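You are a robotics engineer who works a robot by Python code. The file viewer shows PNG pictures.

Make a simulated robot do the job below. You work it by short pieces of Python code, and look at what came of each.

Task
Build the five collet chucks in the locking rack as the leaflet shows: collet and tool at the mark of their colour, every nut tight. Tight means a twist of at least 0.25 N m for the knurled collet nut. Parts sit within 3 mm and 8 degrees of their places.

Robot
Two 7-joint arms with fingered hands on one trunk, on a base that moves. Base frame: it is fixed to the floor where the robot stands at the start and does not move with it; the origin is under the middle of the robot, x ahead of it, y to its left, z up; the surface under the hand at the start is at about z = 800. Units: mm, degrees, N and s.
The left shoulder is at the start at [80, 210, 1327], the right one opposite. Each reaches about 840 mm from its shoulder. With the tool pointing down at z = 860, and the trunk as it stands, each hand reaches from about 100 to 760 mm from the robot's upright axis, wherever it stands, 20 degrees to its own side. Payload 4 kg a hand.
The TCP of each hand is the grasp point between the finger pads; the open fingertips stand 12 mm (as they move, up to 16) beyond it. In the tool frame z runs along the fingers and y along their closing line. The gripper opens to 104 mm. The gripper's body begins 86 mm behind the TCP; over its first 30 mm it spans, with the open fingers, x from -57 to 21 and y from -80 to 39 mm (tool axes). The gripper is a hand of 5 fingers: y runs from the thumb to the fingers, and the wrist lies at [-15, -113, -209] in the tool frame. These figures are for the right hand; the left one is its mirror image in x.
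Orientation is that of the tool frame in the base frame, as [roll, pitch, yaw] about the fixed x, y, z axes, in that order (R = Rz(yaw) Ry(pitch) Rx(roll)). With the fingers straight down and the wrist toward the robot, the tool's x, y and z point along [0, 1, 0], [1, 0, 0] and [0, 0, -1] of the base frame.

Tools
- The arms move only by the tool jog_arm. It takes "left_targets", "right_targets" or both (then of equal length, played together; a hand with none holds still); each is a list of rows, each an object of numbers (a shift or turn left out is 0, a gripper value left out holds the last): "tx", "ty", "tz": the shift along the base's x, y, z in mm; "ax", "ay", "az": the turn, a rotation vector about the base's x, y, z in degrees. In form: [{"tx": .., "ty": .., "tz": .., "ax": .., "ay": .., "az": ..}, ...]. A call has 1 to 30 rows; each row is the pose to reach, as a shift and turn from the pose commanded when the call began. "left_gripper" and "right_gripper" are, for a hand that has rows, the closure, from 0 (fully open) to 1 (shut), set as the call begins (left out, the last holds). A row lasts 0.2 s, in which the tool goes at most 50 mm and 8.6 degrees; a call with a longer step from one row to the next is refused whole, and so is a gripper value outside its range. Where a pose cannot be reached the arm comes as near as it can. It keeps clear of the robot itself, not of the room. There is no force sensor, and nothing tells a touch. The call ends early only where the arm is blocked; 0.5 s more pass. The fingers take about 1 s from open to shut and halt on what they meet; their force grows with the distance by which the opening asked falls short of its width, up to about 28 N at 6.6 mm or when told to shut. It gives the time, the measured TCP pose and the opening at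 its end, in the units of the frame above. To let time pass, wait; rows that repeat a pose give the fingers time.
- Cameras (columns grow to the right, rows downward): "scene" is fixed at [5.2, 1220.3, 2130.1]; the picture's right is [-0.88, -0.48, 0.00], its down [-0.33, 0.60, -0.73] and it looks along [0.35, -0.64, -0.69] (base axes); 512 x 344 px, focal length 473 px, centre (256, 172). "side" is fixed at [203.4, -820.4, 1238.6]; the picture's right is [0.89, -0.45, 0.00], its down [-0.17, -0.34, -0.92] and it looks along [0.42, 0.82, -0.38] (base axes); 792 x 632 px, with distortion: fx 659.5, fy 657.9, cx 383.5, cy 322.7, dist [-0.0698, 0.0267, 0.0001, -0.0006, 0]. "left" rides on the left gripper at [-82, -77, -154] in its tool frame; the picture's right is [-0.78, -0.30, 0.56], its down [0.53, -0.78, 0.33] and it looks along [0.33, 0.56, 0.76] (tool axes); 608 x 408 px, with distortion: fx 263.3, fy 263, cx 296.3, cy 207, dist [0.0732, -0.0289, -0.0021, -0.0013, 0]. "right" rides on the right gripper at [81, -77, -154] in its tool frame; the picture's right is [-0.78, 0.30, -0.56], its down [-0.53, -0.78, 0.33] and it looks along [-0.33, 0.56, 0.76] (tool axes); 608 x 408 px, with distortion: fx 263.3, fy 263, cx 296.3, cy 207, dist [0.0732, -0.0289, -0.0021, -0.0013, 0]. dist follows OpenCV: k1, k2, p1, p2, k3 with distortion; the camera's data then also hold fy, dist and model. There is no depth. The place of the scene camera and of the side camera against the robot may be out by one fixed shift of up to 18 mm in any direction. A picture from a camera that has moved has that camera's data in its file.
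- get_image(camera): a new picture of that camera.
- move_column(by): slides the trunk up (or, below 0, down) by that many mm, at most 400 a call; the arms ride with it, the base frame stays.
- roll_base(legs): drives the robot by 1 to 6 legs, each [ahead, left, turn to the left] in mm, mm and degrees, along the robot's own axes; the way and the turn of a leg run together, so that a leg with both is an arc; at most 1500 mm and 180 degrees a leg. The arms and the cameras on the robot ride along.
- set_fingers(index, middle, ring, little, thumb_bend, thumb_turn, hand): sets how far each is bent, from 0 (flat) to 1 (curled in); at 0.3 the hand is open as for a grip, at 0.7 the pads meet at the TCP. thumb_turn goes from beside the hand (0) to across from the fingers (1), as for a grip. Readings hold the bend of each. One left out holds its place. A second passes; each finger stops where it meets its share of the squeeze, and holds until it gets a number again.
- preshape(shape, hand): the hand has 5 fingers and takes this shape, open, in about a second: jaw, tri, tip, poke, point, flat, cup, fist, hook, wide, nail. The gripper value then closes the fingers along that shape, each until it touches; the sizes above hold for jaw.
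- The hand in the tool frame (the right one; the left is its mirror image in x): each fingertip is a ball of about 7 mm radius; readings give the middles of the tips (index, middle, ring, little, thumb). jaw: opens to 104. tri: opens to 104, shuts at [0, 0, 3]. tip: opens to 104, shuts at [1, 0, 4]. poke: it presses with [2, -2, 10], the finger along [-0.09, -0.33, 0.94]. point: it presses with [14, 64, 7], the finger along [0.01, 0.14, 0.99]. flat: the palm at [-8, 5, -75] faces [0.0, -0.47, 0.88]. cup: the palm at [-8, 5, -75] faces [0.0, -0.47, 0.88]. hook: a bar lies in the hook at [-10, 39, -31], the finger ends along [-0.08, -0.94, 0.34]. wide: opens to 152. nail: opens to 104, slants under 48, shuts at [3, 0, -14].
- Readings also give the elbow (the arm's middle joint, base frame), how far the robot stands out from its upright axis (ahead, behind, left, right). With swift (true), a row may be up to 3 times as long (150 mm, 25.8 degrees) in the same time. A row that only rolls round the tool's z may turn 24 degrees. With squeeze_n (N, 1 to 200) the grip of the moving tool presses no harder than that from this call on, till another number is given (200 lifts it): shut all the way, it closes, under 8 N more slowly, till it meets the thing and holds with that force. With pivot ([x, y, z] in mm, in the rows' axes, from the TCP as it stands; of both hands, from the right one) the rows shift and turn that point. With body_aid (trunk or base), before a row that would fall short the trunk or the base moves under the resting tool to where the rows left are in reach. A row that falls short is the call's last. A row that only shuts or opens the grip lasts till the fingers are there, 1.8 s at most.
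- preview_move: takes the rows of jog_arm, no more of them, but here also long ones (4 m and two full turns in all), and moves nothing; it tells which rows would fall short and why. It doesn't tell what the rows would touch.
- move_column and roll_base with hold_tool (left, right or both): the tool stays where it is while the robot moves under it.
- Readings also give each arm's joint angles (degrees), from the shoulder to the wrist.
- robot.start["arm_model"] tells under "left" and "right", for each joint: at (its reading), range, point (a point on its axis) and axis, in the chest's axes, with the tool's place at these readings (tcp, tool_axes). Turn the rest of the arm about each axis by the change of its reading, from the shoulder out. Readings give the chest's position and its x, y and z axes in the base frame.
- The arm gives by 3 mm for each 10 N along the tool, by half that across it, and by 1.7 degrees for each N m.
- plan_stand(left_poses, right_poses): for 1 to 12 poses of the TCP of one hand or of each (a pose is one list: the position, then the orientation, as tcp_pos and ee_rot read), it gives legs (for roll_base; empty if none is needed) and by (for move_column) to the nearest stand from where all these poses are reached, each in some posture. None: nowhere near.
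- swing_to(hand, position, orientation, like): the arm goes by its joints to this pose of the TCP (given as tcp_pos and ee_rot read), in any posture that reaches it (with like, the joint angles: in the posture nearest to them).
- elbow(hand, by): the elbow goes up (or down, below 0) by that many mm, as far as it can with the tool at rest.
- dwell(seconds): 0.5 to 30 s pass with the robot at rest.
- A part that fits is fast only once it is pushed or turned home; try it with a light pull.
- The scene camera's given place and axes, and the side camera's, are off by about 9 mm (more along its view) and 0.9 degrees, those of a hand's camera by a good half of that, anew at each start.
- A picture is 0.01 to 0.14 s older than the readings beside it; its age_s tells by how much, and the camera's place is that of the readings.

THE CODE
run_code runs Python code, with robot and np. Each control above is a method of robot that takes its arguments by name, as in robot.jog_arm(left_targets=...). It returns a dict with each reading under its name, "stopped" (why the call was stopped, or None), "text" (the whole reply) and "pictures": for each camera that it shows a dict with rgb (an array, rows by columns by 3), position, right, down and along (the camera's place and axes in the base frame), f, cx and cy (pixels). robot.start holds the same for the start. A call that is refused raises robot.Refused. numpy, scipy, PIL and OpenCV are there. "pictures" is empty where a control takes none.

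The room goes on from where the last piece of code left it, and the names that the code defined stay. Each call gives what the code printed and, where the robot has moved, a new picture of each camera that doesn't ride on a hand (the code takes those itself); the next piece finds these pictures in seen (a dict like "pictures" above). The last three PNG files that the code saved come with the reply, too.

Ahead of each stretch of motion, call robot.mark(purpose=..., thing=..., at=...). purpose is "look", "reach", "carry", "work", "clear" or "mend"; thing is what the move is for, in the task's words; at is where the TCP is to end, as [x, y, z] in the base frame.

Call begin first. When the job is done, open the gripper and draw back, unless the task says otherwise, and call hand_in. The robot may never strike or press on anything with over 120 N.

Request:
begin()

```text
The code runs in /workdir/runs/start0.
t: 0.0
left_tcp_pos: [491.8, 345.7, 1151.8]
left_ee_rot: [-179.8, 0.0, 90.0]
left_opening: 103.2
left_shape: jaw
left_bend: [0.3, 0.3, 0.3, 0.3, 0.3, 0.97]
left_fingertips: [[-6.2, 57.8, 2.5], [10.3, 59.0, 4.4], [28.3, 60.5, -0.2], [42.7, 56.5, -19.7], [0.3, -59.1, 2.5]]
left_joint angles: [29.2, 43.6, -2.6, 105.1, 19.2, -113.3, -13.5]
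left_elbow: [248.1, 303.0, 1094.7]
right_tcp_pos: [471.1, -483.3, 1150.0]
right_ee_rot: [-179.9, 0.0, 90.0]
right_opening: 103.4
right_shape: jaw
right_bend: [0.3, 0.3, 0.3, 0.3, 0.3, 0.97]
right_fingertips: [[5.7, 57.9, 3.2], [-11.7, 58.7, 3.6], [-28.1, 58.5, -0.2], [-43.2, 57.3, -19.2], [-0.6, -58.5, 1.5]]
right_joint angles: [71.8, 57.4, -37.6, 89.1, 53.7, -95.4, -13.2]
right_elbow: [145.9, -448.8, 1152.4]
trunk travel left (down, up): [-702.0, 138.0]
robot x, y, heading: [-0.4, -1.2, 0.1]
stands out: [567.0, 270.0, 408.0, 546.0]
chest position: [3.2, -0.8, 1326.3]
chest axes: [[1.0, 0.0, -0.0023], [0.0, 1.0, 0.0006], [0.0023, -0.0006, 1.0]]
at 0 s; pictures: scene, side
```

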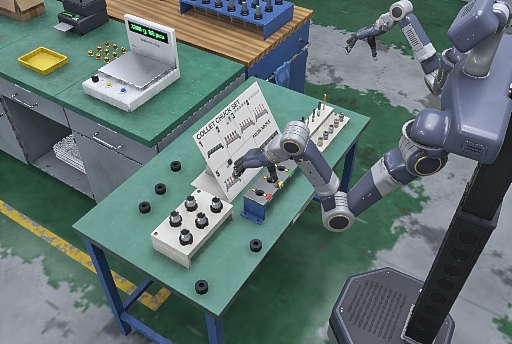

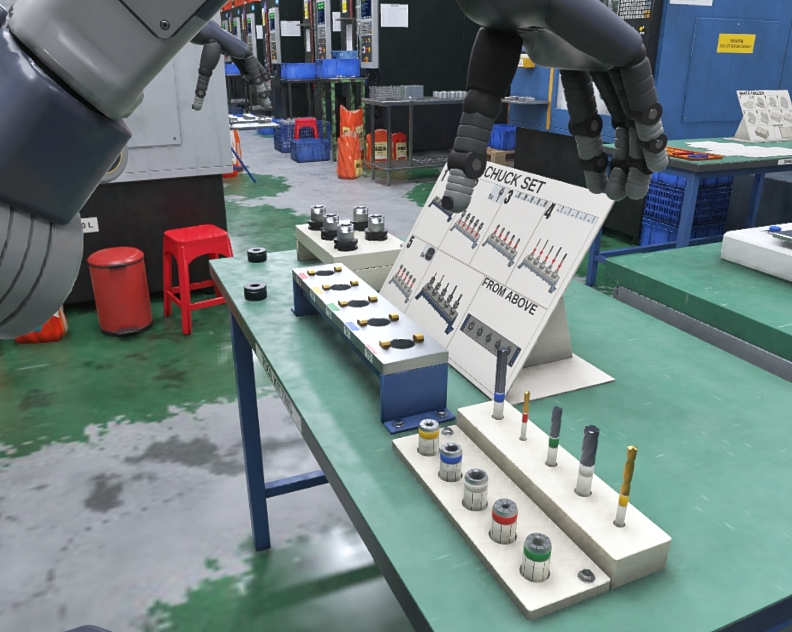

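```python
from PIL import Image
import cv2, json
print(robot.start.keys())
print(robot.start['arm_model'])
P={}
for c in ['left','right','scene','side']:
    r=robot.get_image(camera=c)
    p=r['pictures'][c]
    P[c]=p
    print(c,{k:v for k,v in p.items() if k!='rgb'})
def save(p,name,scale=2,crop=None):
    im=Image.fromarray(p['rgb'])
    if crop: im=im.crop(crop)
    im=im.resize((int(im.width*scale),int(im.height*scale)),Image.BICUBIC)
    im.save(name)
save(P['left'],'l.png');save(P['right'],'r.png');save(P['side'],'s.png',4,(380,150,640,420))
print(r['text'])
```

```text
dict_keys(['stopped', 'text', 't', 'left_tcp_pos', 'left_ee_rot', 'left_opening', 'left_shape', 'left_bend', 'left_fingertips', 'left_joint angles', 'left_elbow', 'right_tcp_pos', 'right_ee_rot', 'right_opening', 'right_shape', 'right_bend', 'right_fingertips', 'right_joint angles', 'right_elbow', 'trunk travel left (down, up)', 'robot x, y, heading', 'stands out', 'chest position', 'chest axes', 'pictures', 'arm_model'])
{'left': {'at': [29.19, 43.6, -2.6, 105.1, 19.16, -113.29, -13.52], 'range': [[-107.0, 107.0], [-66.0, 124.0], [-147.0, 147.0], [2.0, 147.0], [-164.0, 164.0], [-115.0, 115.0], [-172.0, 172.0]], 'point': [[76.7, 210.8, 70.2], [76.9, 210.7, 0.2], [131.2, 241.0, -64.9], [245.0, 305.2, -230.5], [275.2, 317.8, -138.1], [371.6, 361.7, 36.2], [413.9, 361.7, -19.5]], 'axis': [[-0.0023, 0.0006, 1.0], [0.4878, -0.873, 0.0016], [-0.6037, -0.3359, 0.723], [0.4586, -0.8881, -0.0297], [-0.4723, -0.2153, -0.8547], [0.1862, -0.9722, 0.142], [-0.6046, 0.0005, 0.7965]], 'slides': [False, False, False, False, False, False, False], 'tcp': [485.8, 346.6, -172.6], 'tool_axes': [[0.0, 1.0, -0.0007], [1.0, 0.0, 0.0035], [0.0035, -0.0007, -1.0]]}, 'right': {'at': [71.77, 57.44, -37.56, 89.06, 53.66, -95.39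, -13.23], 'range': [[-107.0, 107.0], [-66.0, 124.0], [-147.0, 147.0], [2.0, 147.0], [-164.0, 164.0], [-115.0, 115.0], [-172.0, 172.0]], 'point': [[76.7, -209.2, 70.4], [76.9, -209.3, 0.4], [100.7, -281.3, -48.0], [142.2, -445.2, -174.2], [205.7, -451.1, -99.7], [351.6, -497.4, 35.1], [394.0, -497.5, -20.6]], 'axis': [[0.0023, -0.0006, -1.0], [-0.9498, -0.3129, -0.002], [0.2649, -0.8008, -0.5372], [-0.6515, -0.5594, 0.5125], [0.7151, -0.2273, 0.661], [-0.1821, -0.9736, -0.1378], [0.6047, -0.0004, -0.7964]], 'slides': [False, False, False, False, False, False, False], 'tcp': [465.9, -482.6, -173.7], 'tool_axes': [[-0.0002, 1.0, -0.0006], [1.0, 0.0002, 0.0037], [0.0037, -0.0006, -1.0]]}}
left {'position': array([ 414.5,  264.2, 1305.5]), 'right': array([-0.2977, -0.7757, -0.5564]), 'down': array([-0.7768,  0.5356, -0.331 ]), 'along': array([ 0.5548,  0.3336, -0.7621]), 'f': 263.3, 'cx': 296.3, 'cy': 207.0, 'fy': 263.0, 'dist': array([ 0.0732, -0.0289, -0.0021, -0.0013,  0.    ]), 'model': 'radial', 'age_s': 0.041}
right {'position': array([ 393.7, -402.3, 1303.8]), 'right': array([ 0.2975, -0.7761,  0.5561]), 'down': array([-0.7772, -0.5352, -0.331 ]), 'along': array([ 0.5545, -0.3336, -0.7624]), 'f': 263.3, 'cx': 296.3, 'cy': 207.0, 'fy': 263.0, 'dist': array([ 0.0732, -0.0289, -0.0021, -0.0013,  0.    ]), 'model': 'radial', 'age_s': 0.04}
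scene {'position': array([   5.2, 1220.3, 2130.1]), 'right': array([-0.8764, -0.4816,  0.    ]), 'down': array([-0.3313,  0.6028, -0.7258]), 'along': array([ 0.3496, -0.6361, -0.6879]), 'f': 472.6, 'cx': 256.0, 'cy': 172.0, 'age_s': 0.03}
side {'position': array([ 203.4, -820.4, 1238.6]), 'right': array([ 0.8924, -0.4512,  0.    ]), 'down': array([-0.1732, -0.3426, -0.9234]), 'along': array([ 0.4166,  0.8241, -0.3839]), 'f': 659.5, 'cx': 383.5, 'cy': 322.7, 'fy': 657.9, 'dist': array([-0.0698,  0.0267,  0.0001, -0.0006,  0.    ]), 'model': 'radial', 'age_s': 0.044}
taken
at 0 s; pictures: l.png, r.png, s.png
```

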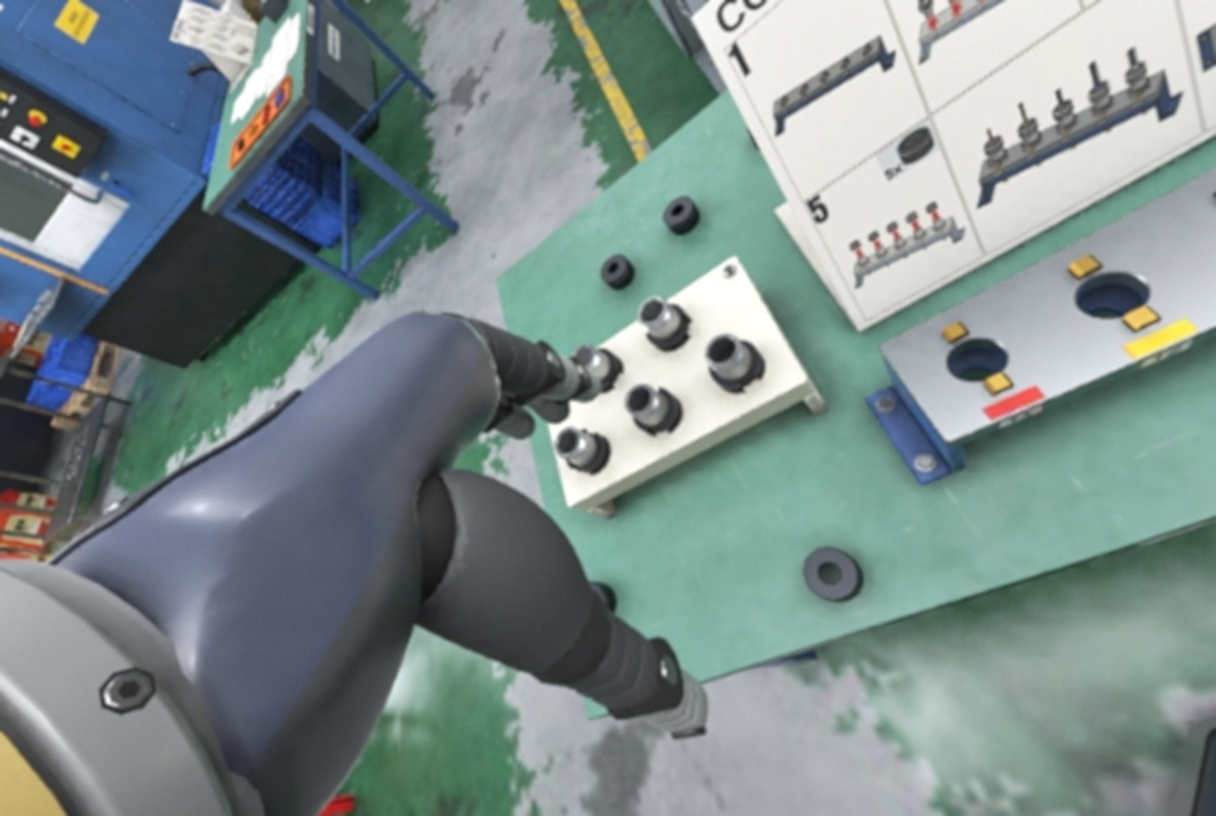

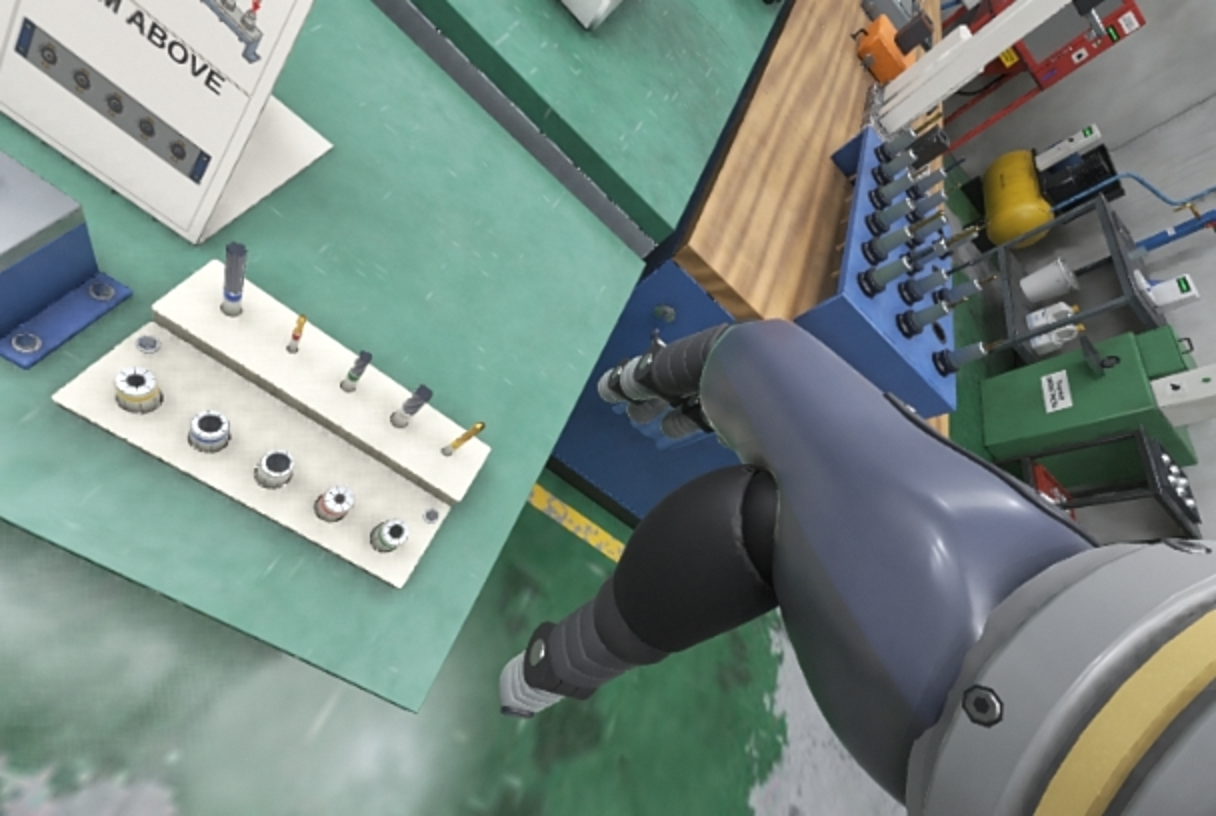

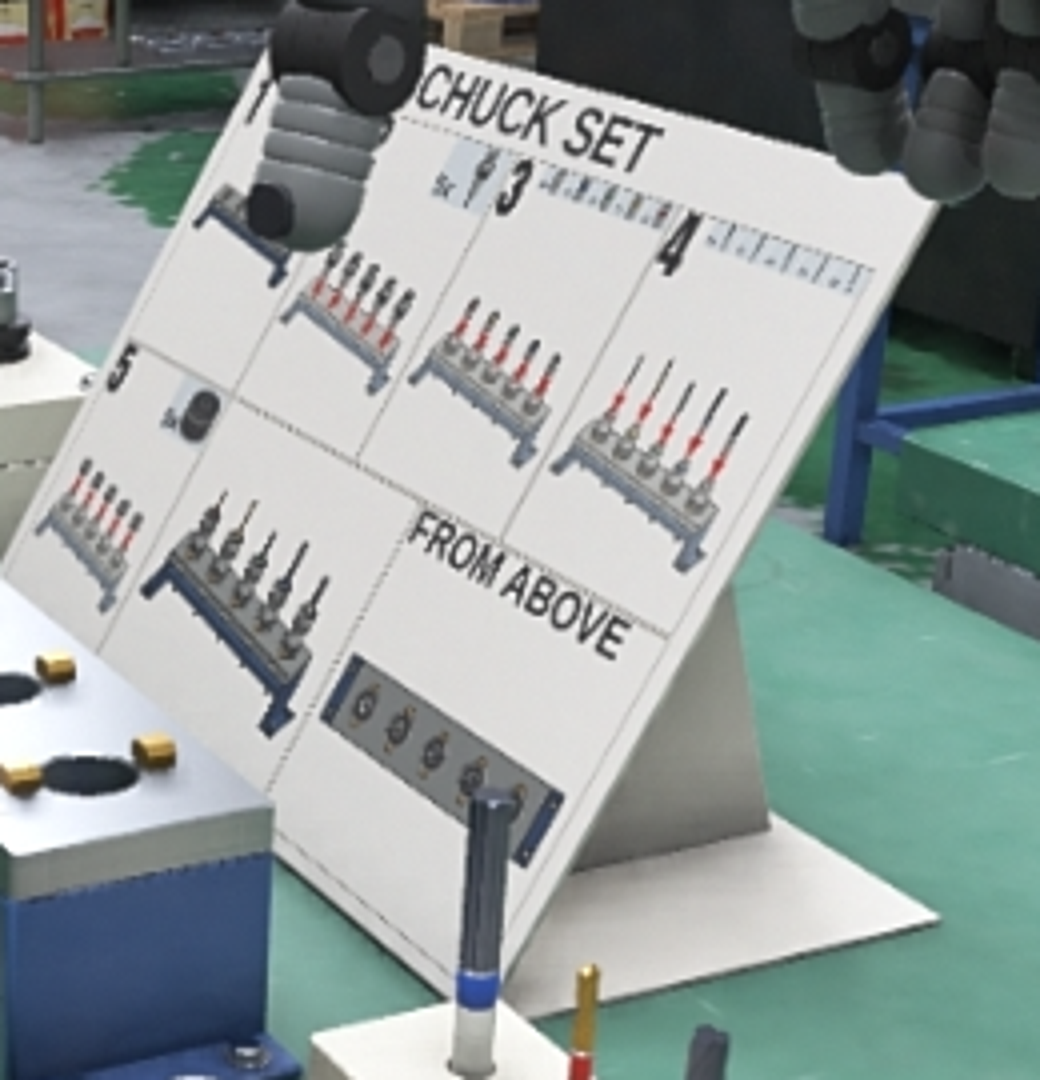

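```python
save(P['scene'],'a.png',5,(120,70,360,310))
save(P['side'],'b.png',4,(220,190,470,440))
save(P['side'],'c.png',3.5,(380,330,690,630))
```

```text
at 0 s; pictures: a.png, b.png, c.png
```

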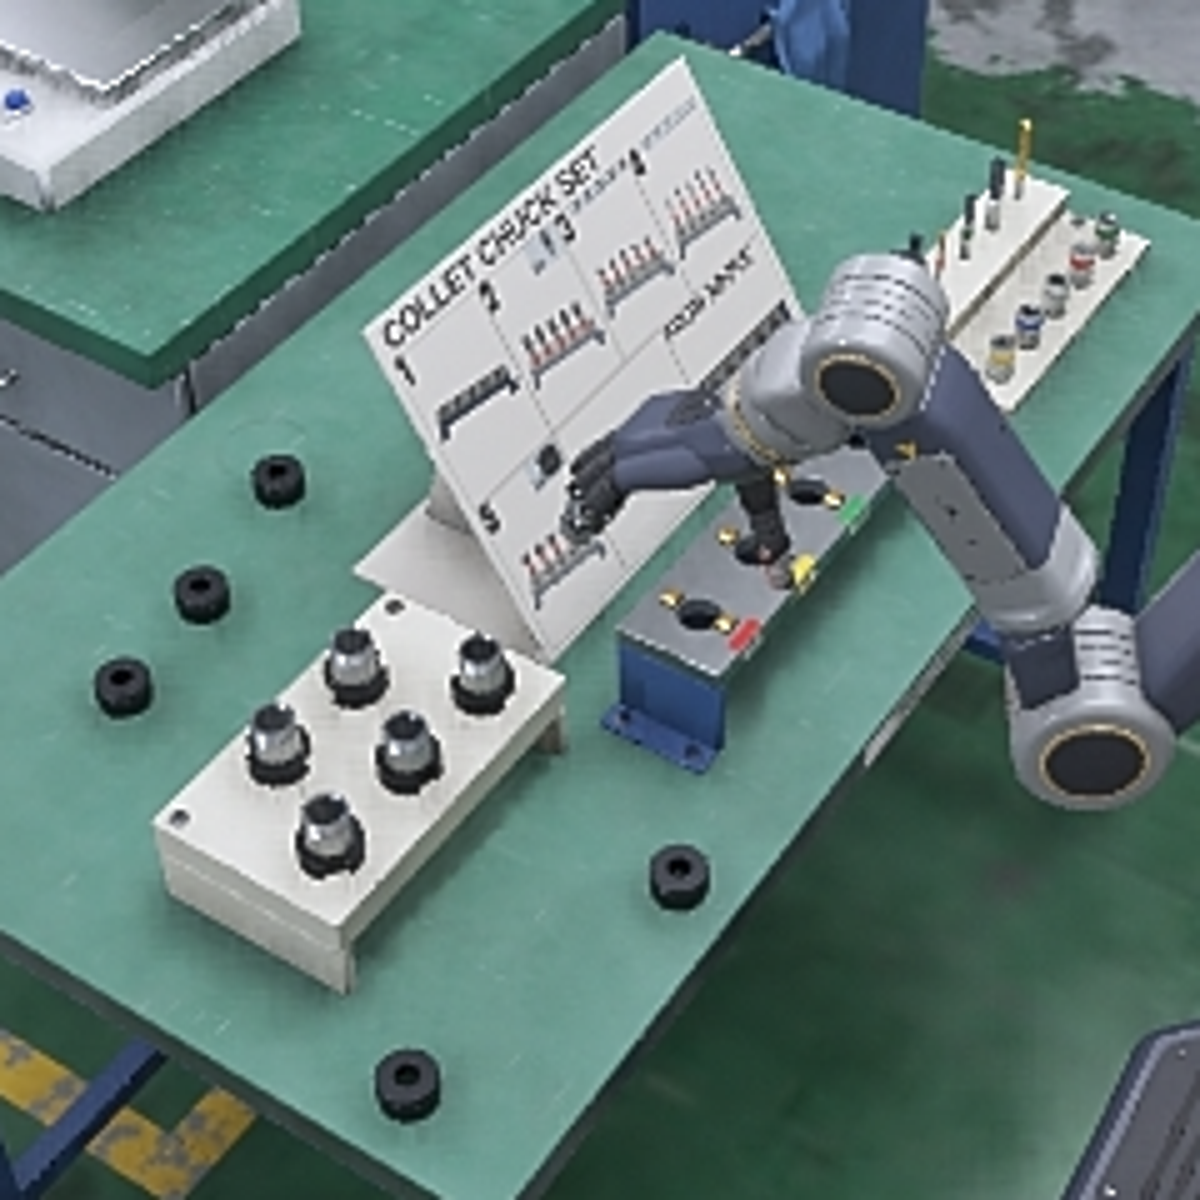

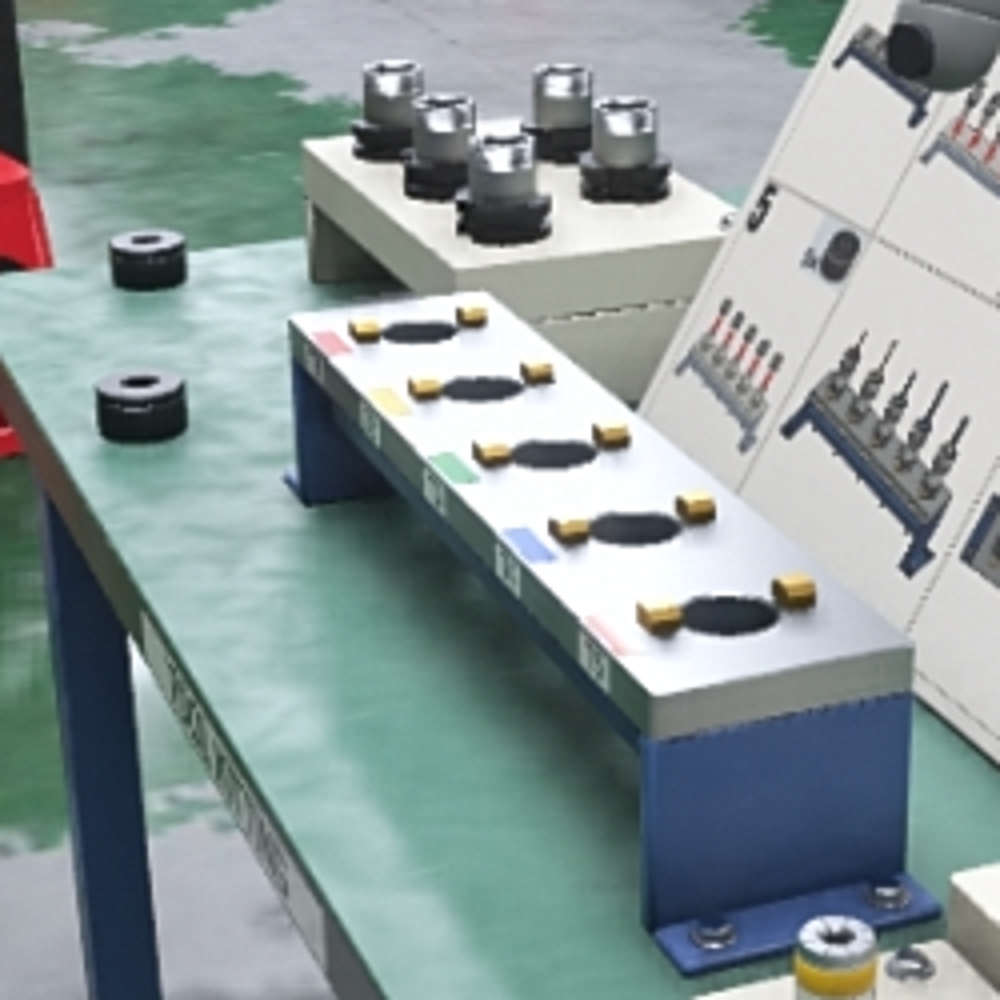

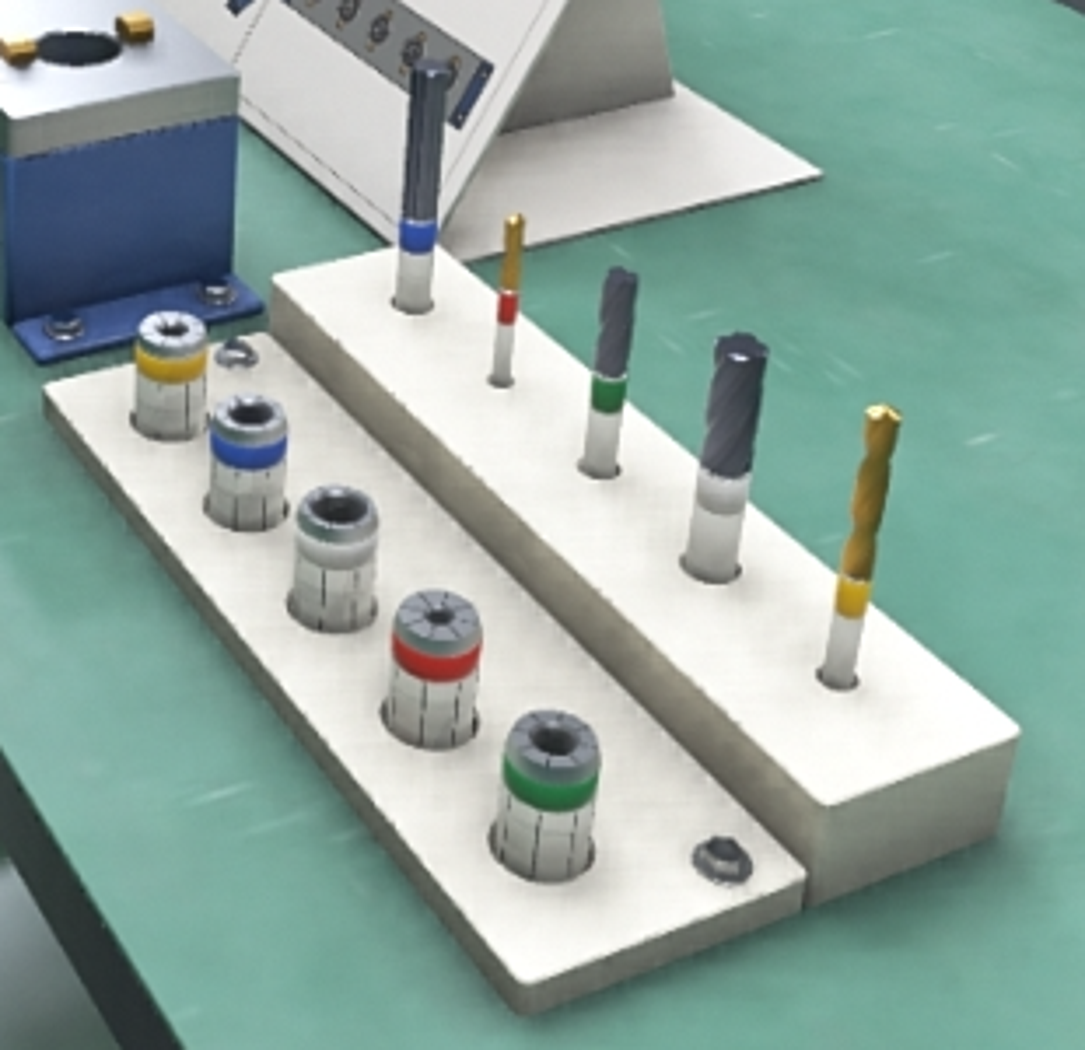

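```python
import os, pickle
from scipy.spatial.transform import Rotation as Rot
from scipy.optimize import least_squares
np.set_printoptions(precision=1,suppress=True,linewidth=160)
def Kd(p):
    K=np.array([[p['f'],0,p['cx']],[0,p.get('fy',p['f']),p['cy']],[0,0,1.]])
    d=np.array(p.get('dist',np.zeros(5)),float)
    return K,d
def camR(p):
    R=np.array([p['right'],p['down'],p['along']],float).T
    U,S,Vt=np.linalg.svd(R); return U@Vt
def ray(p,u,v):
    K,d=Kd(p)
    n=cv2.undistortPointsIter(np.array([[[u,v]]],float),K,d,None,None,(3,100,1e-9))[0,0]
    r=camR(p)@np.array([n[0],n[1],1]); return np.array(p['position'],float), r/np.linalg.norm(r)
def proj(p,X):
    K,d=Kd(p); X=np.atleast_2d(np.array(X,float))
    Xc=(X-p['position'])@camR(p)
    x=Xc[:,0]/Xc[:,2]; y=Xc[:,1]/Xc[:,2]; r2=x*x+y*y
    k=1+d[0]*r2+d[1]*r2*r2+d[4]*r2**3
    xd=x*k+2*d[2]*x*y+d[3]*(r2+2*x*x); yd=y*k+d[2]*(r2+2*y*y)+2*d[3]*x*y
    return np.c_[K[0,0]*xd+K[0,2],K[1,1]*yd+K[1,2]]
def onz(p,u,v,z):
    o,r=ray(p,u,v); return o+r*(z-o[2])/r[2]
def tri(obs):
    A=np.zeros((3,3));b=np.zeros(3);rs=[]
    for p,u,v in obs:
        o,r=ray(p,u,v); M=np.eye(3)-np.outer(r,r);A+=M;b+=M@o;rs.append((o,M))
    X=np.linalg.solve(A,b)
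    return X,[round(float(np.linalg.norm(M@(X-o))),1) for o,M in rs]
L=lambda x,y:(P['left'],x/2-.5,y/2-.5)
Rr=lambda x,y:(P['right'],x/2-.5,y/2-.5)
Sc=lambda x,y:(P['scene'],120+x/5-.5,70+y/5-.5)
Sb=lambda x,y:(P['side'],220+x/4-.5,190+y/4-.5)
Sd=lambda x,y:(P['side'],380+x/3.5-.5,330+y/3.5-.5)
print('hole red',tri([L(977,359),Sc(698,614),Sb(420,331)]))
print('hole yel',tri([L(1112,294),Sc(758,549),Sb(482,388)]))
print('hole green',tri([Sc(809,492),Sb(552,454)]))
for n,q in [('g',(552,454)),('b',(634,528)),('w',(729,615))]: print(n,onz(*Sb(*q),885))
print('nut1 top',tri([L(830,573),Sc(680,866),Sb(141,381)]))
print('nut2 top',tri([Sc(407,1073),Sb(147,241)]))
print('nut3',tri([L(680,210),Sc(279,472)]))
print('nut4',tri([L(615,268),Sc(202,585)]))
print('nut5',onz(*Sc(123,678),820))
print('bodyA',tri([L(722,349),Sc(480,648),Sb(503,143)]))
print('bodyB',tri([L(641,399),Sc(405,726),Sb(444,103)]))
print('bodyC',tri([L(569,441),Sc(325,808),Sb(392,69)]))
print('bodyD',tri([L(654,308),Sc(352,641),Sb(623,105)]))
print('bodyE',tri([Sc(275,718),Sb(562,72)]))
for n,a,b,c in [('y',(136,382),(172,329),(1003,343)),('b',(210,426),(249,410),(1030,313)),('w',(277,465),(338,505),(1057,283)),('r',(338,499),(438,614),(1082,251)),('g',(394,532),(552,738),(1108,219))]:
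    print('collet',n,tri([Rr(*a),Sd(*b),Sc(*c)]))
for n,a,b,c,d in [('b',(236,247),(429,68),(231,309),(412,302)),('r',(302,317),(514,216),(293,349),(501,380)),('g',(365,355),(622,272),(349,386),(599,468)),('w',(425,392),(741,345),(401,419),(711,566)),('y',(481,426),(882,411),(448,452),(838,678))]:
    print('tool',n,tri([Rr(*a),Sd(*b)]),tri([Rr(*c),Sd(*d)]))
print('leaflet top', tri([Sc(682,57),(P['side'],380+940/4,150+190/4)]))
print('leaflet bottom R', tri([Rr(197,243),Sd(430,250)]))
print('leaflet bottom L', tri([L(862,330),Sc(550,660)]))
print('leaflet top L', tri([Sc(363,332),(P['side'],380+290/4,150+5/4)]))
```

```text
hole red (array([578.3, 161. , 890. ]), [7.0, 4.2, 11.1])
hole yel (array([572. ,  82.1, 890.6]), [7.3, 5.5, 11.4])
hole green (array([569.3,   2.1, 891. ]), [8.1, 8.1])
g [587.2  25.4 885. ]
b [582.2 -54.  885. ]
w [ 576.8 -134.3  885. ]
nut1 top (array([502.8, 327.4, 829.2]), [5.3, 5.8, 10.9])
nut2 top (array([578.2, 556.2, 827.9]), [7.4, 7.4])
nut3 (array([855.6, 257.1, 946.2]), [29.4, 29.4])
nut4 (array([866. , 348. , 918.1]), [19.2, 19.2])
nut5 [952.  369.3 820. ]
bodyA (array([677.6, 296.4, 928.3]), [7.0, 3.6, 10.3])
bodyB (array([682.8, 380.6, 928.3]), [7.4, 3.3, 10.7])
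bodyC (array([689. , 464.6, 928.1]), [7.0, 3.3, 10.1])
bodyD (array([759.5, 332. , 928.7]), [6.2, 3.8, 10.0])
bodyE (array([767.5, 416. , 930. ]), [7.1, 7.1])
collet y (array([ 524.6, -277.4,  853.9]), [3.8, 8.5, 8.0])
collet b (array([ 521.1, -327.5,  853.1]), [3.8, 9.3, 8.4])
collet w (array([ 517.6, -378.2,  852.4]), [4.9, 10.1, 9.1])
collet r (array([ 514.8, -429. ,  852.7]), [6.7, 9.8, 8.7])
collet g (array([ 510.8, -480.4,  853.8]), [8.6, 9.8, 8.7])
tool b (array([ 620.5, -278.7,  925.5]), [5.8, 5.8]) (array([ 619.9, -279.5,  839.5]), [6.1, 6.1])
tool r (array([ 616.6, -330.5,  897.3]), [6.2, 6.2]) (array([ 617.8, -330.6,  838.1]), [6.1, 6.1])
tool g (array([ 614.5, -381.2,  903.4]), [7.0, 7.0]) (array([ 615.2, -381.7,  836.5]), [6.2, 6.2])
tool w (array([ 611.7, -433. ,  907.9]), [6.6, 6.6]) (array([ 613.5, -432.8,  835. ]), [6.1, 6.1])
tool y (array([ 607.8, -484.5,  917.4]), [7.4, 7.4]) (array([ 609.6, -484.9,  834.4]), [6.8, 6.8])
leaflet top (array([ 809.6, -239.8, 1071.2]), [4.6, 4.6])
leaflet bottom R (array([ 667.8, -223.8,  818.8]), [7.9, 7.9])
leaflet bottom L (array([681.6, 194. , 811.9]), [2.9, 2.9])
leaflet top L (array([ 839.9,  179.6, 1070.2]), [6.6, 6.6])
at 0 s; pictures: none, as the robot has not moved
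```

```python
obs0={
'h0':[L(977,359),Sc(698,614),Sb(420,331)],
'h1':[L(1112,294),Sc(758,549),Sb(482,388)],
'h2':[Sc(809,492),Sb(552,454)],
'n1':[L(830,573),Sc(680,866),Sb(141,381)],
'n2':[Sc(407,1073),Sb(147,241)],
'n4':[L(680,210),Sc(202,585)],
'n5':[L(615,268),Sc(123,678)],
'A':[L(722,349),Sc(480,648),Sb(503,143)],
'B':[L(641,399),Sc(405,726),Sb(444,103)],
'C':[L(569,441),Sc(325,808),Sb(392,69)],
'D':[L(654,308),Sc(352,641),Sb(623,105)],
'E':[Sc(275,718),Sb(562,72)],
'rackFL':[L(950,441),Sc(722,677),Sb(289,318)],
'rackBL':[L(881,346),Sc(617,632),Sb(486,292)],
'rackBR':[Rr(81,206),Sb(913,646)],
'standFR':[L(811,383),Sc(565,677),Sb(456,268)],
'standFL':[L(571,508),Sc(340,932),Sb(303,143)],
'standBR':[L(736,256),Sc(390,590)],
'trayFL':[Rr(52,399),Sd(44,385)],
'trayFR':[Rr(401,588),Sd(523,982),Sc(1150,241)],
'blockBR':[Rr(491,449),Sd(1021,732),Sc(1030,178)],
'blockFR':[Rr(457,502),Sd(826,806),Sc(1068,192)],
'blockFL':[Rr(152,306),Sd(272,277)],
'leafFoot':[Rr(333,146),Sd(824,174)],
'tableBR':[Rr(644,260),Sc(660,31)],
'screw1':[Rr(25,342),Sd(64,325)],'screw2':[Rr(101,291),Sd(216,292)],
}
for n,a,b,c in [('y',(136,382),(172,329),(1003,343)),('b',(210,426),(249,410),(1030,313)),('w',(277,465),(338,505),(1057,283)),('r',(338,499),(438,614),(1082,251)),('g',(394,532),(552,738),(1108,219))]:
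    obs0['c'+n]=[Rr(*a),Sd(*b),Sc(*c)]
for n,a,b,c,d in [('b',(236,247),(429,68),(231,309),(412,302)),('r',(302,317),(514,216),(293,349),(501,380)),('g',(365,355),(622,272),(349,386),(599,468)),('w',(425,392),(741,345),(401,419),(711,566)),('y',(481,426),(882,411),(448,452),(838,678))]:
    obs0['tt'+n]=[Rr(*a),Sd(*b)];obs0['tb'+n]=[Rr(*c),Sd(*d)]
cams=['left','right','scene','side']
def adj(p,d):
    q=dict(p); R=Rot.from_rotvec(np.radians(d[3:6])).as_matrix()@camR(p)
    q['position']=np.array(p['position'])+d[:3]; q['right'],q['down'],q['along']=R.T; return q
names=list(obs0); X0=np.array([tri(obs0[n])[0] for n in names])
def cname(p): return [c for c in cams if P[c] is p][0]
def res(x):
    D=x[:24].reshape(4,6); X=x[24:].reshape(-1,3)
    Q={c:adj(P[c],D[i]) for i,c in enumerate(cams)}
    r=[]
    for j,n in enumerate(names):
        for p,u,v in obs0[n]: r+=list((proj(Q[cname(p)],X[j])[0]-[u,v])/0.5)
    for i,c in enumerate(cams):
        s=(3,.35) if i<2 else (9,.6)
        r+=list(D[i,:3]/s[0])+list(D[i,3:]/s[1])
    return np.array(r)
s=least_squares(res,np.r_[np.zeros(24),X0.ravel()],loss='soft_l1')
D0=s.x[:24].reshape(4,6);print(np.round(D0,2).tolist(),np.sqrt(np.mean(s.fun**2)))
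X1=dict(zip(names,s.x[24:].reshape(-1,3)))
for n in names: print(n,X1[n])
Q0={c:adj(P[c],D0[i]) for i,c in enumerate(cams)}
print('n3',onz(Q0['scene'],*Sc(279,472)[1:],X1['n1'][2]))
for uv in [(327,308),(347,277),(389,267),(440,300)]:
    print([onz(Q0['scene'],*uv,z) for z in (200,300)])
for uv in [(218,316),(72,224),(370,118)]: print('table',onz(Q0['scene'],*uv,800))
```

```text
[[3.42, 2.27, -0.48, 0.12, -0.19, 0.22], [-1.68, -1.67, 2.1, -0.2, 0.24, 0.05], [-1.16, -7.01, -5.12, 0.34, -0.15, 0.3], [-7.92, 2.49, -10.31, 0.06, 0.38, -0.02]] 0.8429831721053421
h0 [579.9 165.7 881. ]
h1 [574.4  87.5 881.3]
h2 [569.2  10.8 880.2]
n1 [504.1 333.3 819.5]
n2 [575.8 561.9 818.7]
n4 [963.8 270.9 816.6]
n5 [955.2 378.2 817.3]
A [680.  303.4 919.7]
B [684.4 387.4 920.2]
C [690.2 471.6 920.5]
D [761.4 338.7 921. ]
E [766.2 423.3 920. ]
rackFL [538.  211.2 880.1]
rackBL [626.6 205.2 879.9]
rackBR [ 601.7 -187.7  877.5]
standFR [634.9 260.8 874.5]
standFL [652.9 519.4 873.1]
standBR [794.4 250.9 875.7]
trayFL [ 498.6 -235.3  805.3]
trayFR [ 481.2 -512.7  802.9]
blockBR [ 630.9 -522.9  824. ]
blockFR [ 567.  -518.7  824.1]
blockFL [ 585.6 -239.   825.4]
leafFoot [ 861.4 -226.3  791.9]
tableBR [1053.3 -610.6  802. ]
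screw1 [ 526.4 -196.8  799.9]
screw2 [ 586.8 -200.8  799. ]
cy [ 525.6 -272.1  839.4]
cb [ 521.7 -324.   840. ]
cw [ 518.8 -375.3  838.9]
cr [ 516.4 -426.5  837.4]
cg [ 512.8 -478.5  837. ]
ttb [ 618.6 -274.9  912.7]
tbb [ 616.9 -276.5  826.4]
ttr [ 613.5 -328.6  885.4]
tbr [ 613.9 -329.1  826.1]
ttg [ 610.9 -380.5  892.6]
tbg [ 610.4 -381.3  825.6]
ttw [ 607.  -433.2  898.1]
tbw [ 607.9 -433.   824.9]
tty [ 602.9 -485.5  908.6]
tby [ 603.6 -486.   825.4]
n3 [985.9 139.  819.5]
[array([277.2,  81.5, 200. ]), array([263. , 140.3, 300. ])]
[array([ 258.1, -117.4,  200. ]), array([244.9, -48.2, 300. ])]
[array([ 100.3, -269.7,  200. ]), array([  95.3, -192.6,  300. ])]
[array([-159.8, -206.6,  200. ]), array([-151.3, -132.8,  300. ])]
table [474.8 621.8 800. ]
table [1139.3  567.9  800. ]
table [ 399.4 -562.2  800. ]
at 0 s; pictures: none, as the robot has not moved
```

```python
AM=robot.start['arm_model']
def Rz(a): return Rot.from_euler('z',a,degrees=True).as_matrix()
def Reul(e): return Rot.from_euler('xyz',e,degrees=True).as_matrix()
def eul(R): return Rot.from_matrix(R).as_euler('xyz',degrees=True)
def rv(v): return Rot.from_rotvec(np.radians(v)).as_matrix()
def tov(R): return np.degrees(Rot.from_matrix(R).as_rotvec())
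RD=Reul([180,0,90])
def Rdown(psi): return Rz(psi)@RD
def fk(side,q):
    m=AM[side]; R=np.eye(3); t=np.zeros(3); pts=[];axs=[]
    for i in range(7):
        a=np.array(m['axis'][i]);a=a/np.linalg.norm(a); p=np.array(m['point'][i])
        pts.append(R@p+t);axs.append(R@a)
        Ri=rv(a*(q[i]-m['at'][i])); t=R@(p-Ri@p)+t; R=R@Ri
    return R@np.array(m['tcp'])+t, R@np.array(m['tool_axes']).T, np.array(pts), np.array(axs)
print(fk('left',AM['left']['at'])[:2])
def ik(side,pos,R,chest,head,q0=None,w=0.02):
    m=AM[side]; lo,hi=np.array(m['range']).T
    Rc=Rz(head); pc=Rc.T@(np.array(pos)-chest); Rt=Rc.T@R
    q0=np.array(m['at'] if q0 is None else q0,float)
    def f(q):
        p,Rr_,_,_=fk(side,q); return np.r_[p-pc,3*tov(Rr_@Rt.T),w*(q-q0)]
    s=least_squares(f,np.clip(q0,lo+2.1,hi-2.1),bounds=(lo+2,hi-2),max_nfev=60)
    pts=fk(side,s.x)[2]@Rc.T+chest
    return s.x,np.linalg.norm(s.fun[:6]),pts
holes=[np.array([580-5.1*i,165.5-79.8*i]) for i in range(5)]
LP=[[680,303,908,180,0,90],[766,423,908,180,0,90],[690,472,1010,180,0,90],[580,165,915,180,0,90],[560,-154,915,180,0,90],[560,-154,1010,180,0,90]]
RP=[[513,-478,830,180,0,90],[618,-275,900,180,0,90],[603,-485,900,180,0,90],[580,165,930,180,0,90],[580,165,1020,180,0,90],[560,-154,930,180,0,90]]
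print(robot.plan_stand(left_poses=LP)['text'])
print(robot.plan_stand(right_poses=RP)['text'])
print(robot.plan_stand(left_poses=LP,right_poses=RP)['text'])
print(robot.plan_stand(left_poses=[[986,139,812,180,0,30],[964,271,812,180,0,70],[955,378,812,180,0,90],[580,165,915,180,0,90],[560,-154,915,180,0,90]])['text'])
```

```text
(array([ 485.8,  346.6, -172.6]), array([[ 0.,  1.,  0.],
       [ 1.,  0., -0.],
       [-0.,  0., -1.]]))
legs: [[225.0, 0.0, 0.0]]
by: 0.0
legs: [[75.0, 0.0, 0.0]]
by: -100.0
legs: [[225.0, 0.0, 0.0]]
by: 0.0
legs: [[450.0, 0.0, 0.0], [0.0, 0.0, -15.0]]
by: 0.0
at 0 s; pictures: scene, side
```

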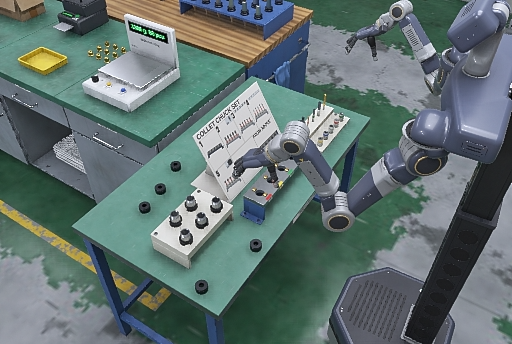

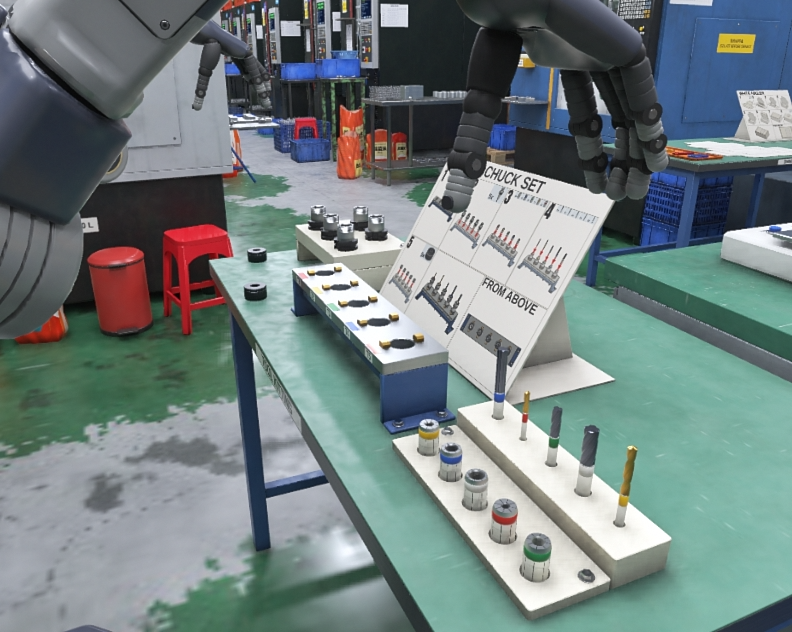

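```python
import time
def yawrange(side,pos,chest,head=0,ys=range(-105,106,15)):
    out=''
    q=np.array([20,30,0,60,0,-70,0.])
    for y in ys:
        best=None
        for q0 in [q,np.array([20,30,-30,80,30,-70,0.]),np.array([0,30,30,80,-30,-70,0.])]:
            qq,e,pts=ik(side,pos,Rdown(y),chest,head,q0)
            if best is None or e<best[1]: best=(qq,e)
            if e<1.5: break
        out+= '#' if best[1]<1.5 else '.'
        if y==0: out=out[:-1]+'|'+out[-1]+'|'
    return out
t0=time.time()
for ch in [(175,0,1326),(200,0,1326),(150,0,1246)]:
    ch=np.array(ch);print(ch)
    for side,pos in [('left',(766,423,908)),('left',(761,339,908)),('left',(690,472,908)),('left',(580,165,915)),('left',(560,-154,915)),('left',(560,-154,1010)),('right',(513,-478,830)),('right',(618,-275,900)),('right',(580,165,930)),('right',(580,165,1030))]:
        print('  ',side,pos,yawrange(side,pos,ch))
print(time.time()-t0)
```

```text
[ 175    0 1326]
   left (766, 423, 908) ....###|#|#######
   left (761, 339, 908) ..#####|#|#######
   left (690, 472, 908) ...####|#|#######
   left (580, 165, 915) #######|#|#######
   left (560, -154, 915) #######|#|######.
   left (560, -154, 1010) #######|#|#######
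   right (513, -478, 830) #######|#|#######
   right (618, -275, 900) #######|#|#######
   right (580, 165, 930) ..#####|#|#######
   right (580, 165, 1030) .######|#|#######
[ 200    0 1326]
   left (766, 423, 908) ...####|#|#######
   left (761, 339, 908) .######|#|#######
   left (690, 472, 908) ..#####|#|#######
   left (580, 165, 915) #######|#|#######
   left (560, -154, 915) #######|#|#######
   left (560, -154, 1010) #######|#|#######
   right (513, -478, 830) #######|#|#######
   right (618, -275, 900) #######|#|#######
   right (580, 165, 930) .######|#|#######
   right (580, 165, 1030) #######|#|#######
[ 150    0 1246]
   left (766, 423, 908) ....###|#|#######
   left (761, 339, 908) ..#####|#|#######
   left (690, 472, 908) ..#####|#|#######
   left (580, 165, 915) #######|#|#######
   left (560, -154, 915) #######|#|######.
   left (560, -154, 1010) #######|#|######.
   right (513, -478, 830) #######|#|#######
   right (618, -275, 900) #######|#|#######
   right (580, 165, 930) ..#####|#|#######
   right (580, 165, 1030) .######|#|#######
62.995824098587036
at 0 s; pictures: none, as the robot has not moved
```

```python
LOG=[]   # all pictures with readings
ST={'r':robot.start}
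def upd(r):
    if 'left_tcp_pos' in r: ST['r']=r
    if r.get('stopped'): print('STOPPED:',r['stopped'])
    return r
def pose(side,r=None):
    r=r or ST['r']; return np.array(r[side+'_tcp_pos'],float),Reul(r[side+'_ee_rot'])
def snap(c,tag=''):
    p=dict(robot.get_image(camera=c)['pictures'][c]); p['cam']=c;p['tag']=tag;p['rd']={k:v for k,v in ST['r'].items() if k not in('pictures','text')};p['id']=len(LOG);LOG.append(p);return p
for c in cams:
    p=P[c];p['cam']=c;p['tag']='start';p['rd']={k:v for k,v in robot.start.items() if k not in('pictures','text')};p['id']=len(LOG);LOG.append(p)
robot.mark(purpose='reach',thing='chuck body',at=[682,346,1152])
r=upd(robot.roll_base(legs=[[190,0,0]]));print(r['text'])
pl=snap('left');pr=snap('right');print(pl['id'],pr['id'])
save(pl,'l.png');save(pr,'r.png')
```

```text
t: 2.3
left_tcp_pos: [678.9, 346.0, 1151.7]
left_ee_rot: [-179.8, -0.1, 90.1]
left_opening: 103.2
left_shape: jaw
left_bend: [0.3, 0.3, 0.3, 0.3, 0.3, 0.97]
left_fingertips: [[-6.2, 57.8, 2.5], [10.3, 59.0, 4.4], [28.3, 60.5, -0.2], [42.7, 56.5, -19.7], [0.3, -59.1, 2.5]]
left_joint angles: [29.2, 43.6, -2.6, 105.2, 19.1, -113.4, -13.5]
left_elbow: [437.2, 303.9, 1095.1]
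right_tcp_pos: [659.3, -483.9, 1151.4]
right_ee_rot: [-179.8, 0.0, 90.1]
right_opening: 103.4
right_shape: jaw
right_bend: [0.3, 0.3, 0.3, 0.3, 0.3, 0.97]
right_fingertips: [[5.7, 57.9, 3.2], [-11.7, 58.7, 3.6], [-28.1, 58.5, -0.2], [-43.2, 57.3, -19.2], [-0.6, -58.5, 1.5]]
right_joint angles: [71.8, 57.5, -37.5, 89.0, 53.7, -95.5, -13.2]
right_elbow: [335.6, -445.8, 1151.9]
trunk travel left (down, up): [-702.0, 138.0]
robot x, y, heading: [185.9, -1.7, 0.3]
stands out: [568.0, 270.0, 407.0, 547.0]
chest position: [191.4, -1.0, 1328.2]
chest axes: [[1.0, 0.0014, -0.0029], [-0.0014, 1.0, 0.0006], [0.0029, -0.0006, 1.0]]
4 5
at 2 s; pictures: scene, side, l.png, r.png
```

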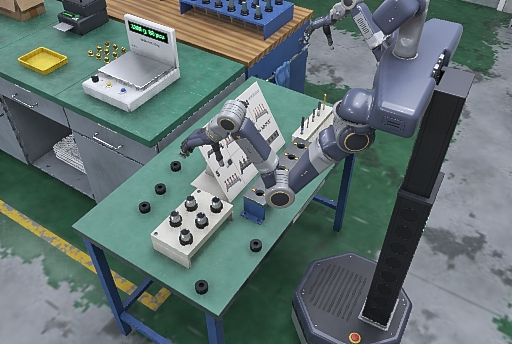

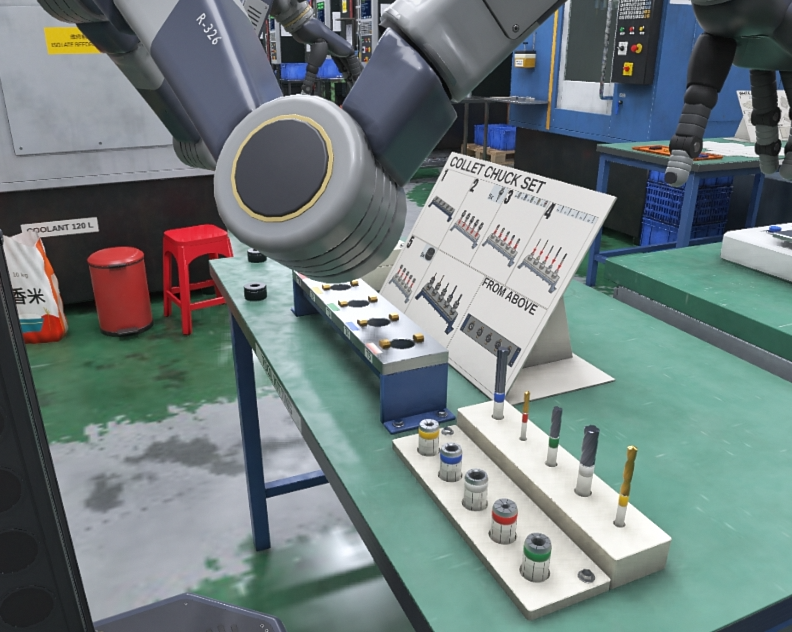

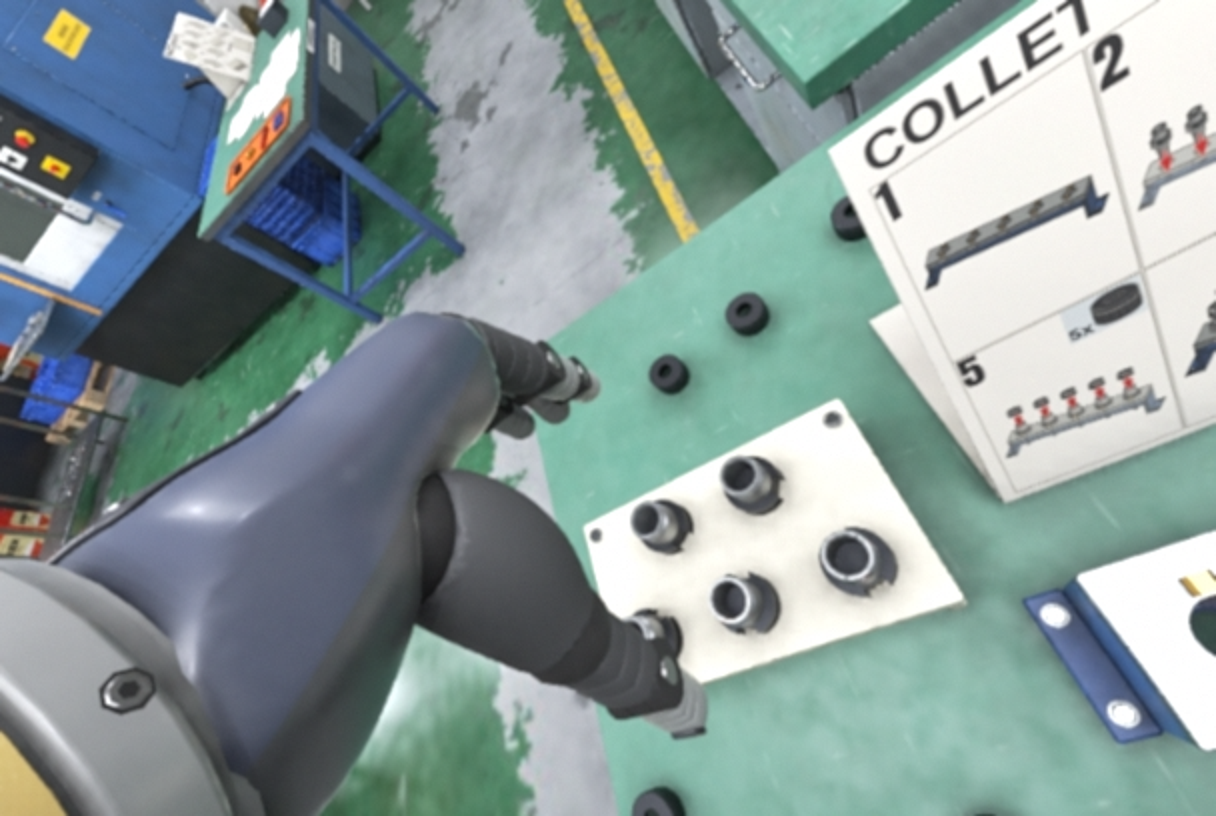

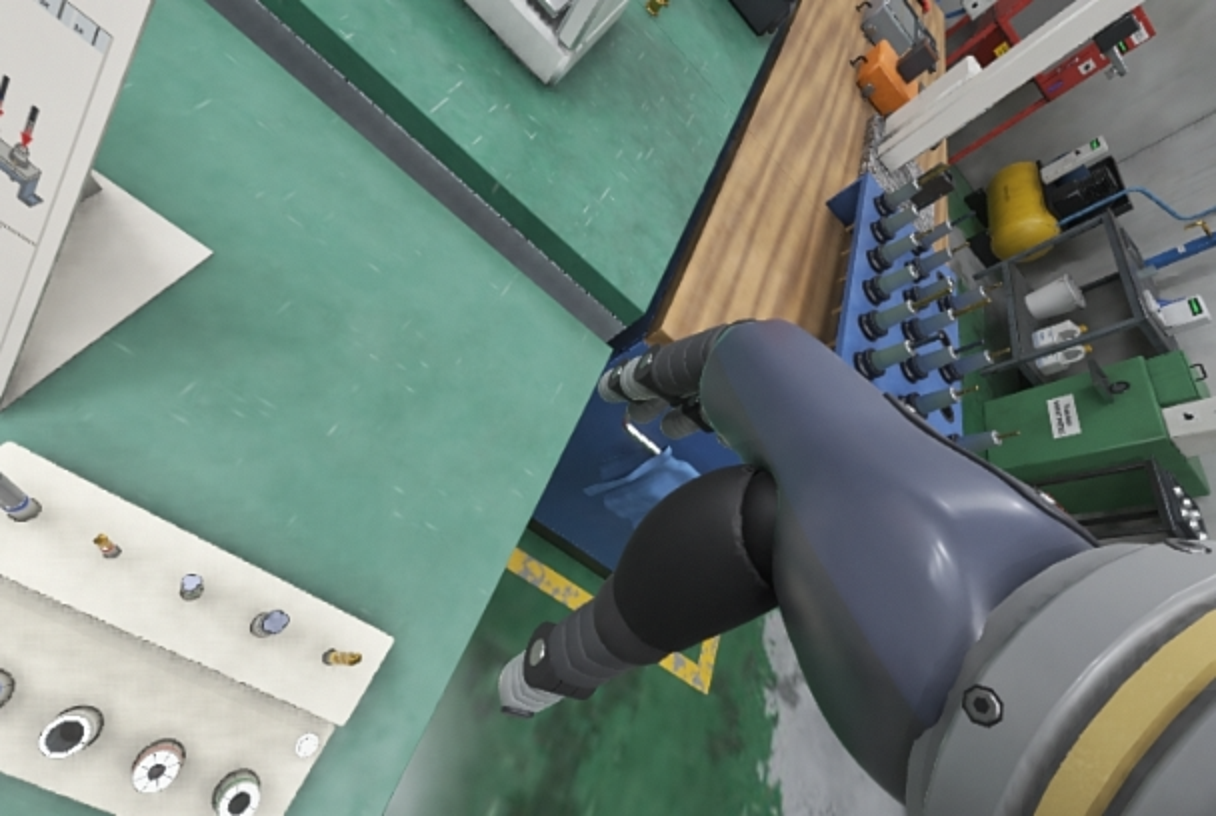

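```python
from PIL import ImageDraw
def topview(p,c,z,half=40,ppm=6,grid=True):
    # picture up = +x, picture left = +y
    n=int(2*half*ppm); g=(np.arange(n)+.5)/ppm-half
    Y,X=np.meshgrid(c[1]-g,c[0]-g)
    uv=proj(p,np.c_[X.ravel(),Y.ravel(),np.full(n*n,z)]).astype(np.float32)
    im=cv2.remap(p['rgb'],uv[:,0].reshape(n,n),uv[:,1].reshape(n,n),cv2.INTER_CUBIC)
    return im
def gam(im,g=0.6): return (255*(im/255.)**g).astype(np.uint8)
def tile(ims,name,cols=None):
    cols=cols or len(ims); h=max(i.shape[0] for i in ims); w=max(i.shape[1] for i in ims)
    rows=(len(ims)+cols-1)//cols; out=np.zeros((rows*h,cols*w,3),np.uint8)
    for k,i in enumerate(ims): out[(k//cols)*h:(k//cols)*h+i.shape[0],(k%cols)*w:(k%cols)*w+i.shape[1]]=i
    Image.fromarray(out).save(name)
ims=[]
for p in [LOG[0],LOG[4]]:
    for n in 'ABCDE': ims.append(gam(topview(p,X1[n],888,40,4)))
tile(ims,'a.png',5)
save(LOG[4],'b.png',6,(280,190,500,350))
save(P['side'],'c.png',10,(295,195,405,265))
```

```text
at 2 s; pictures: a.png, b.png, c.png
```

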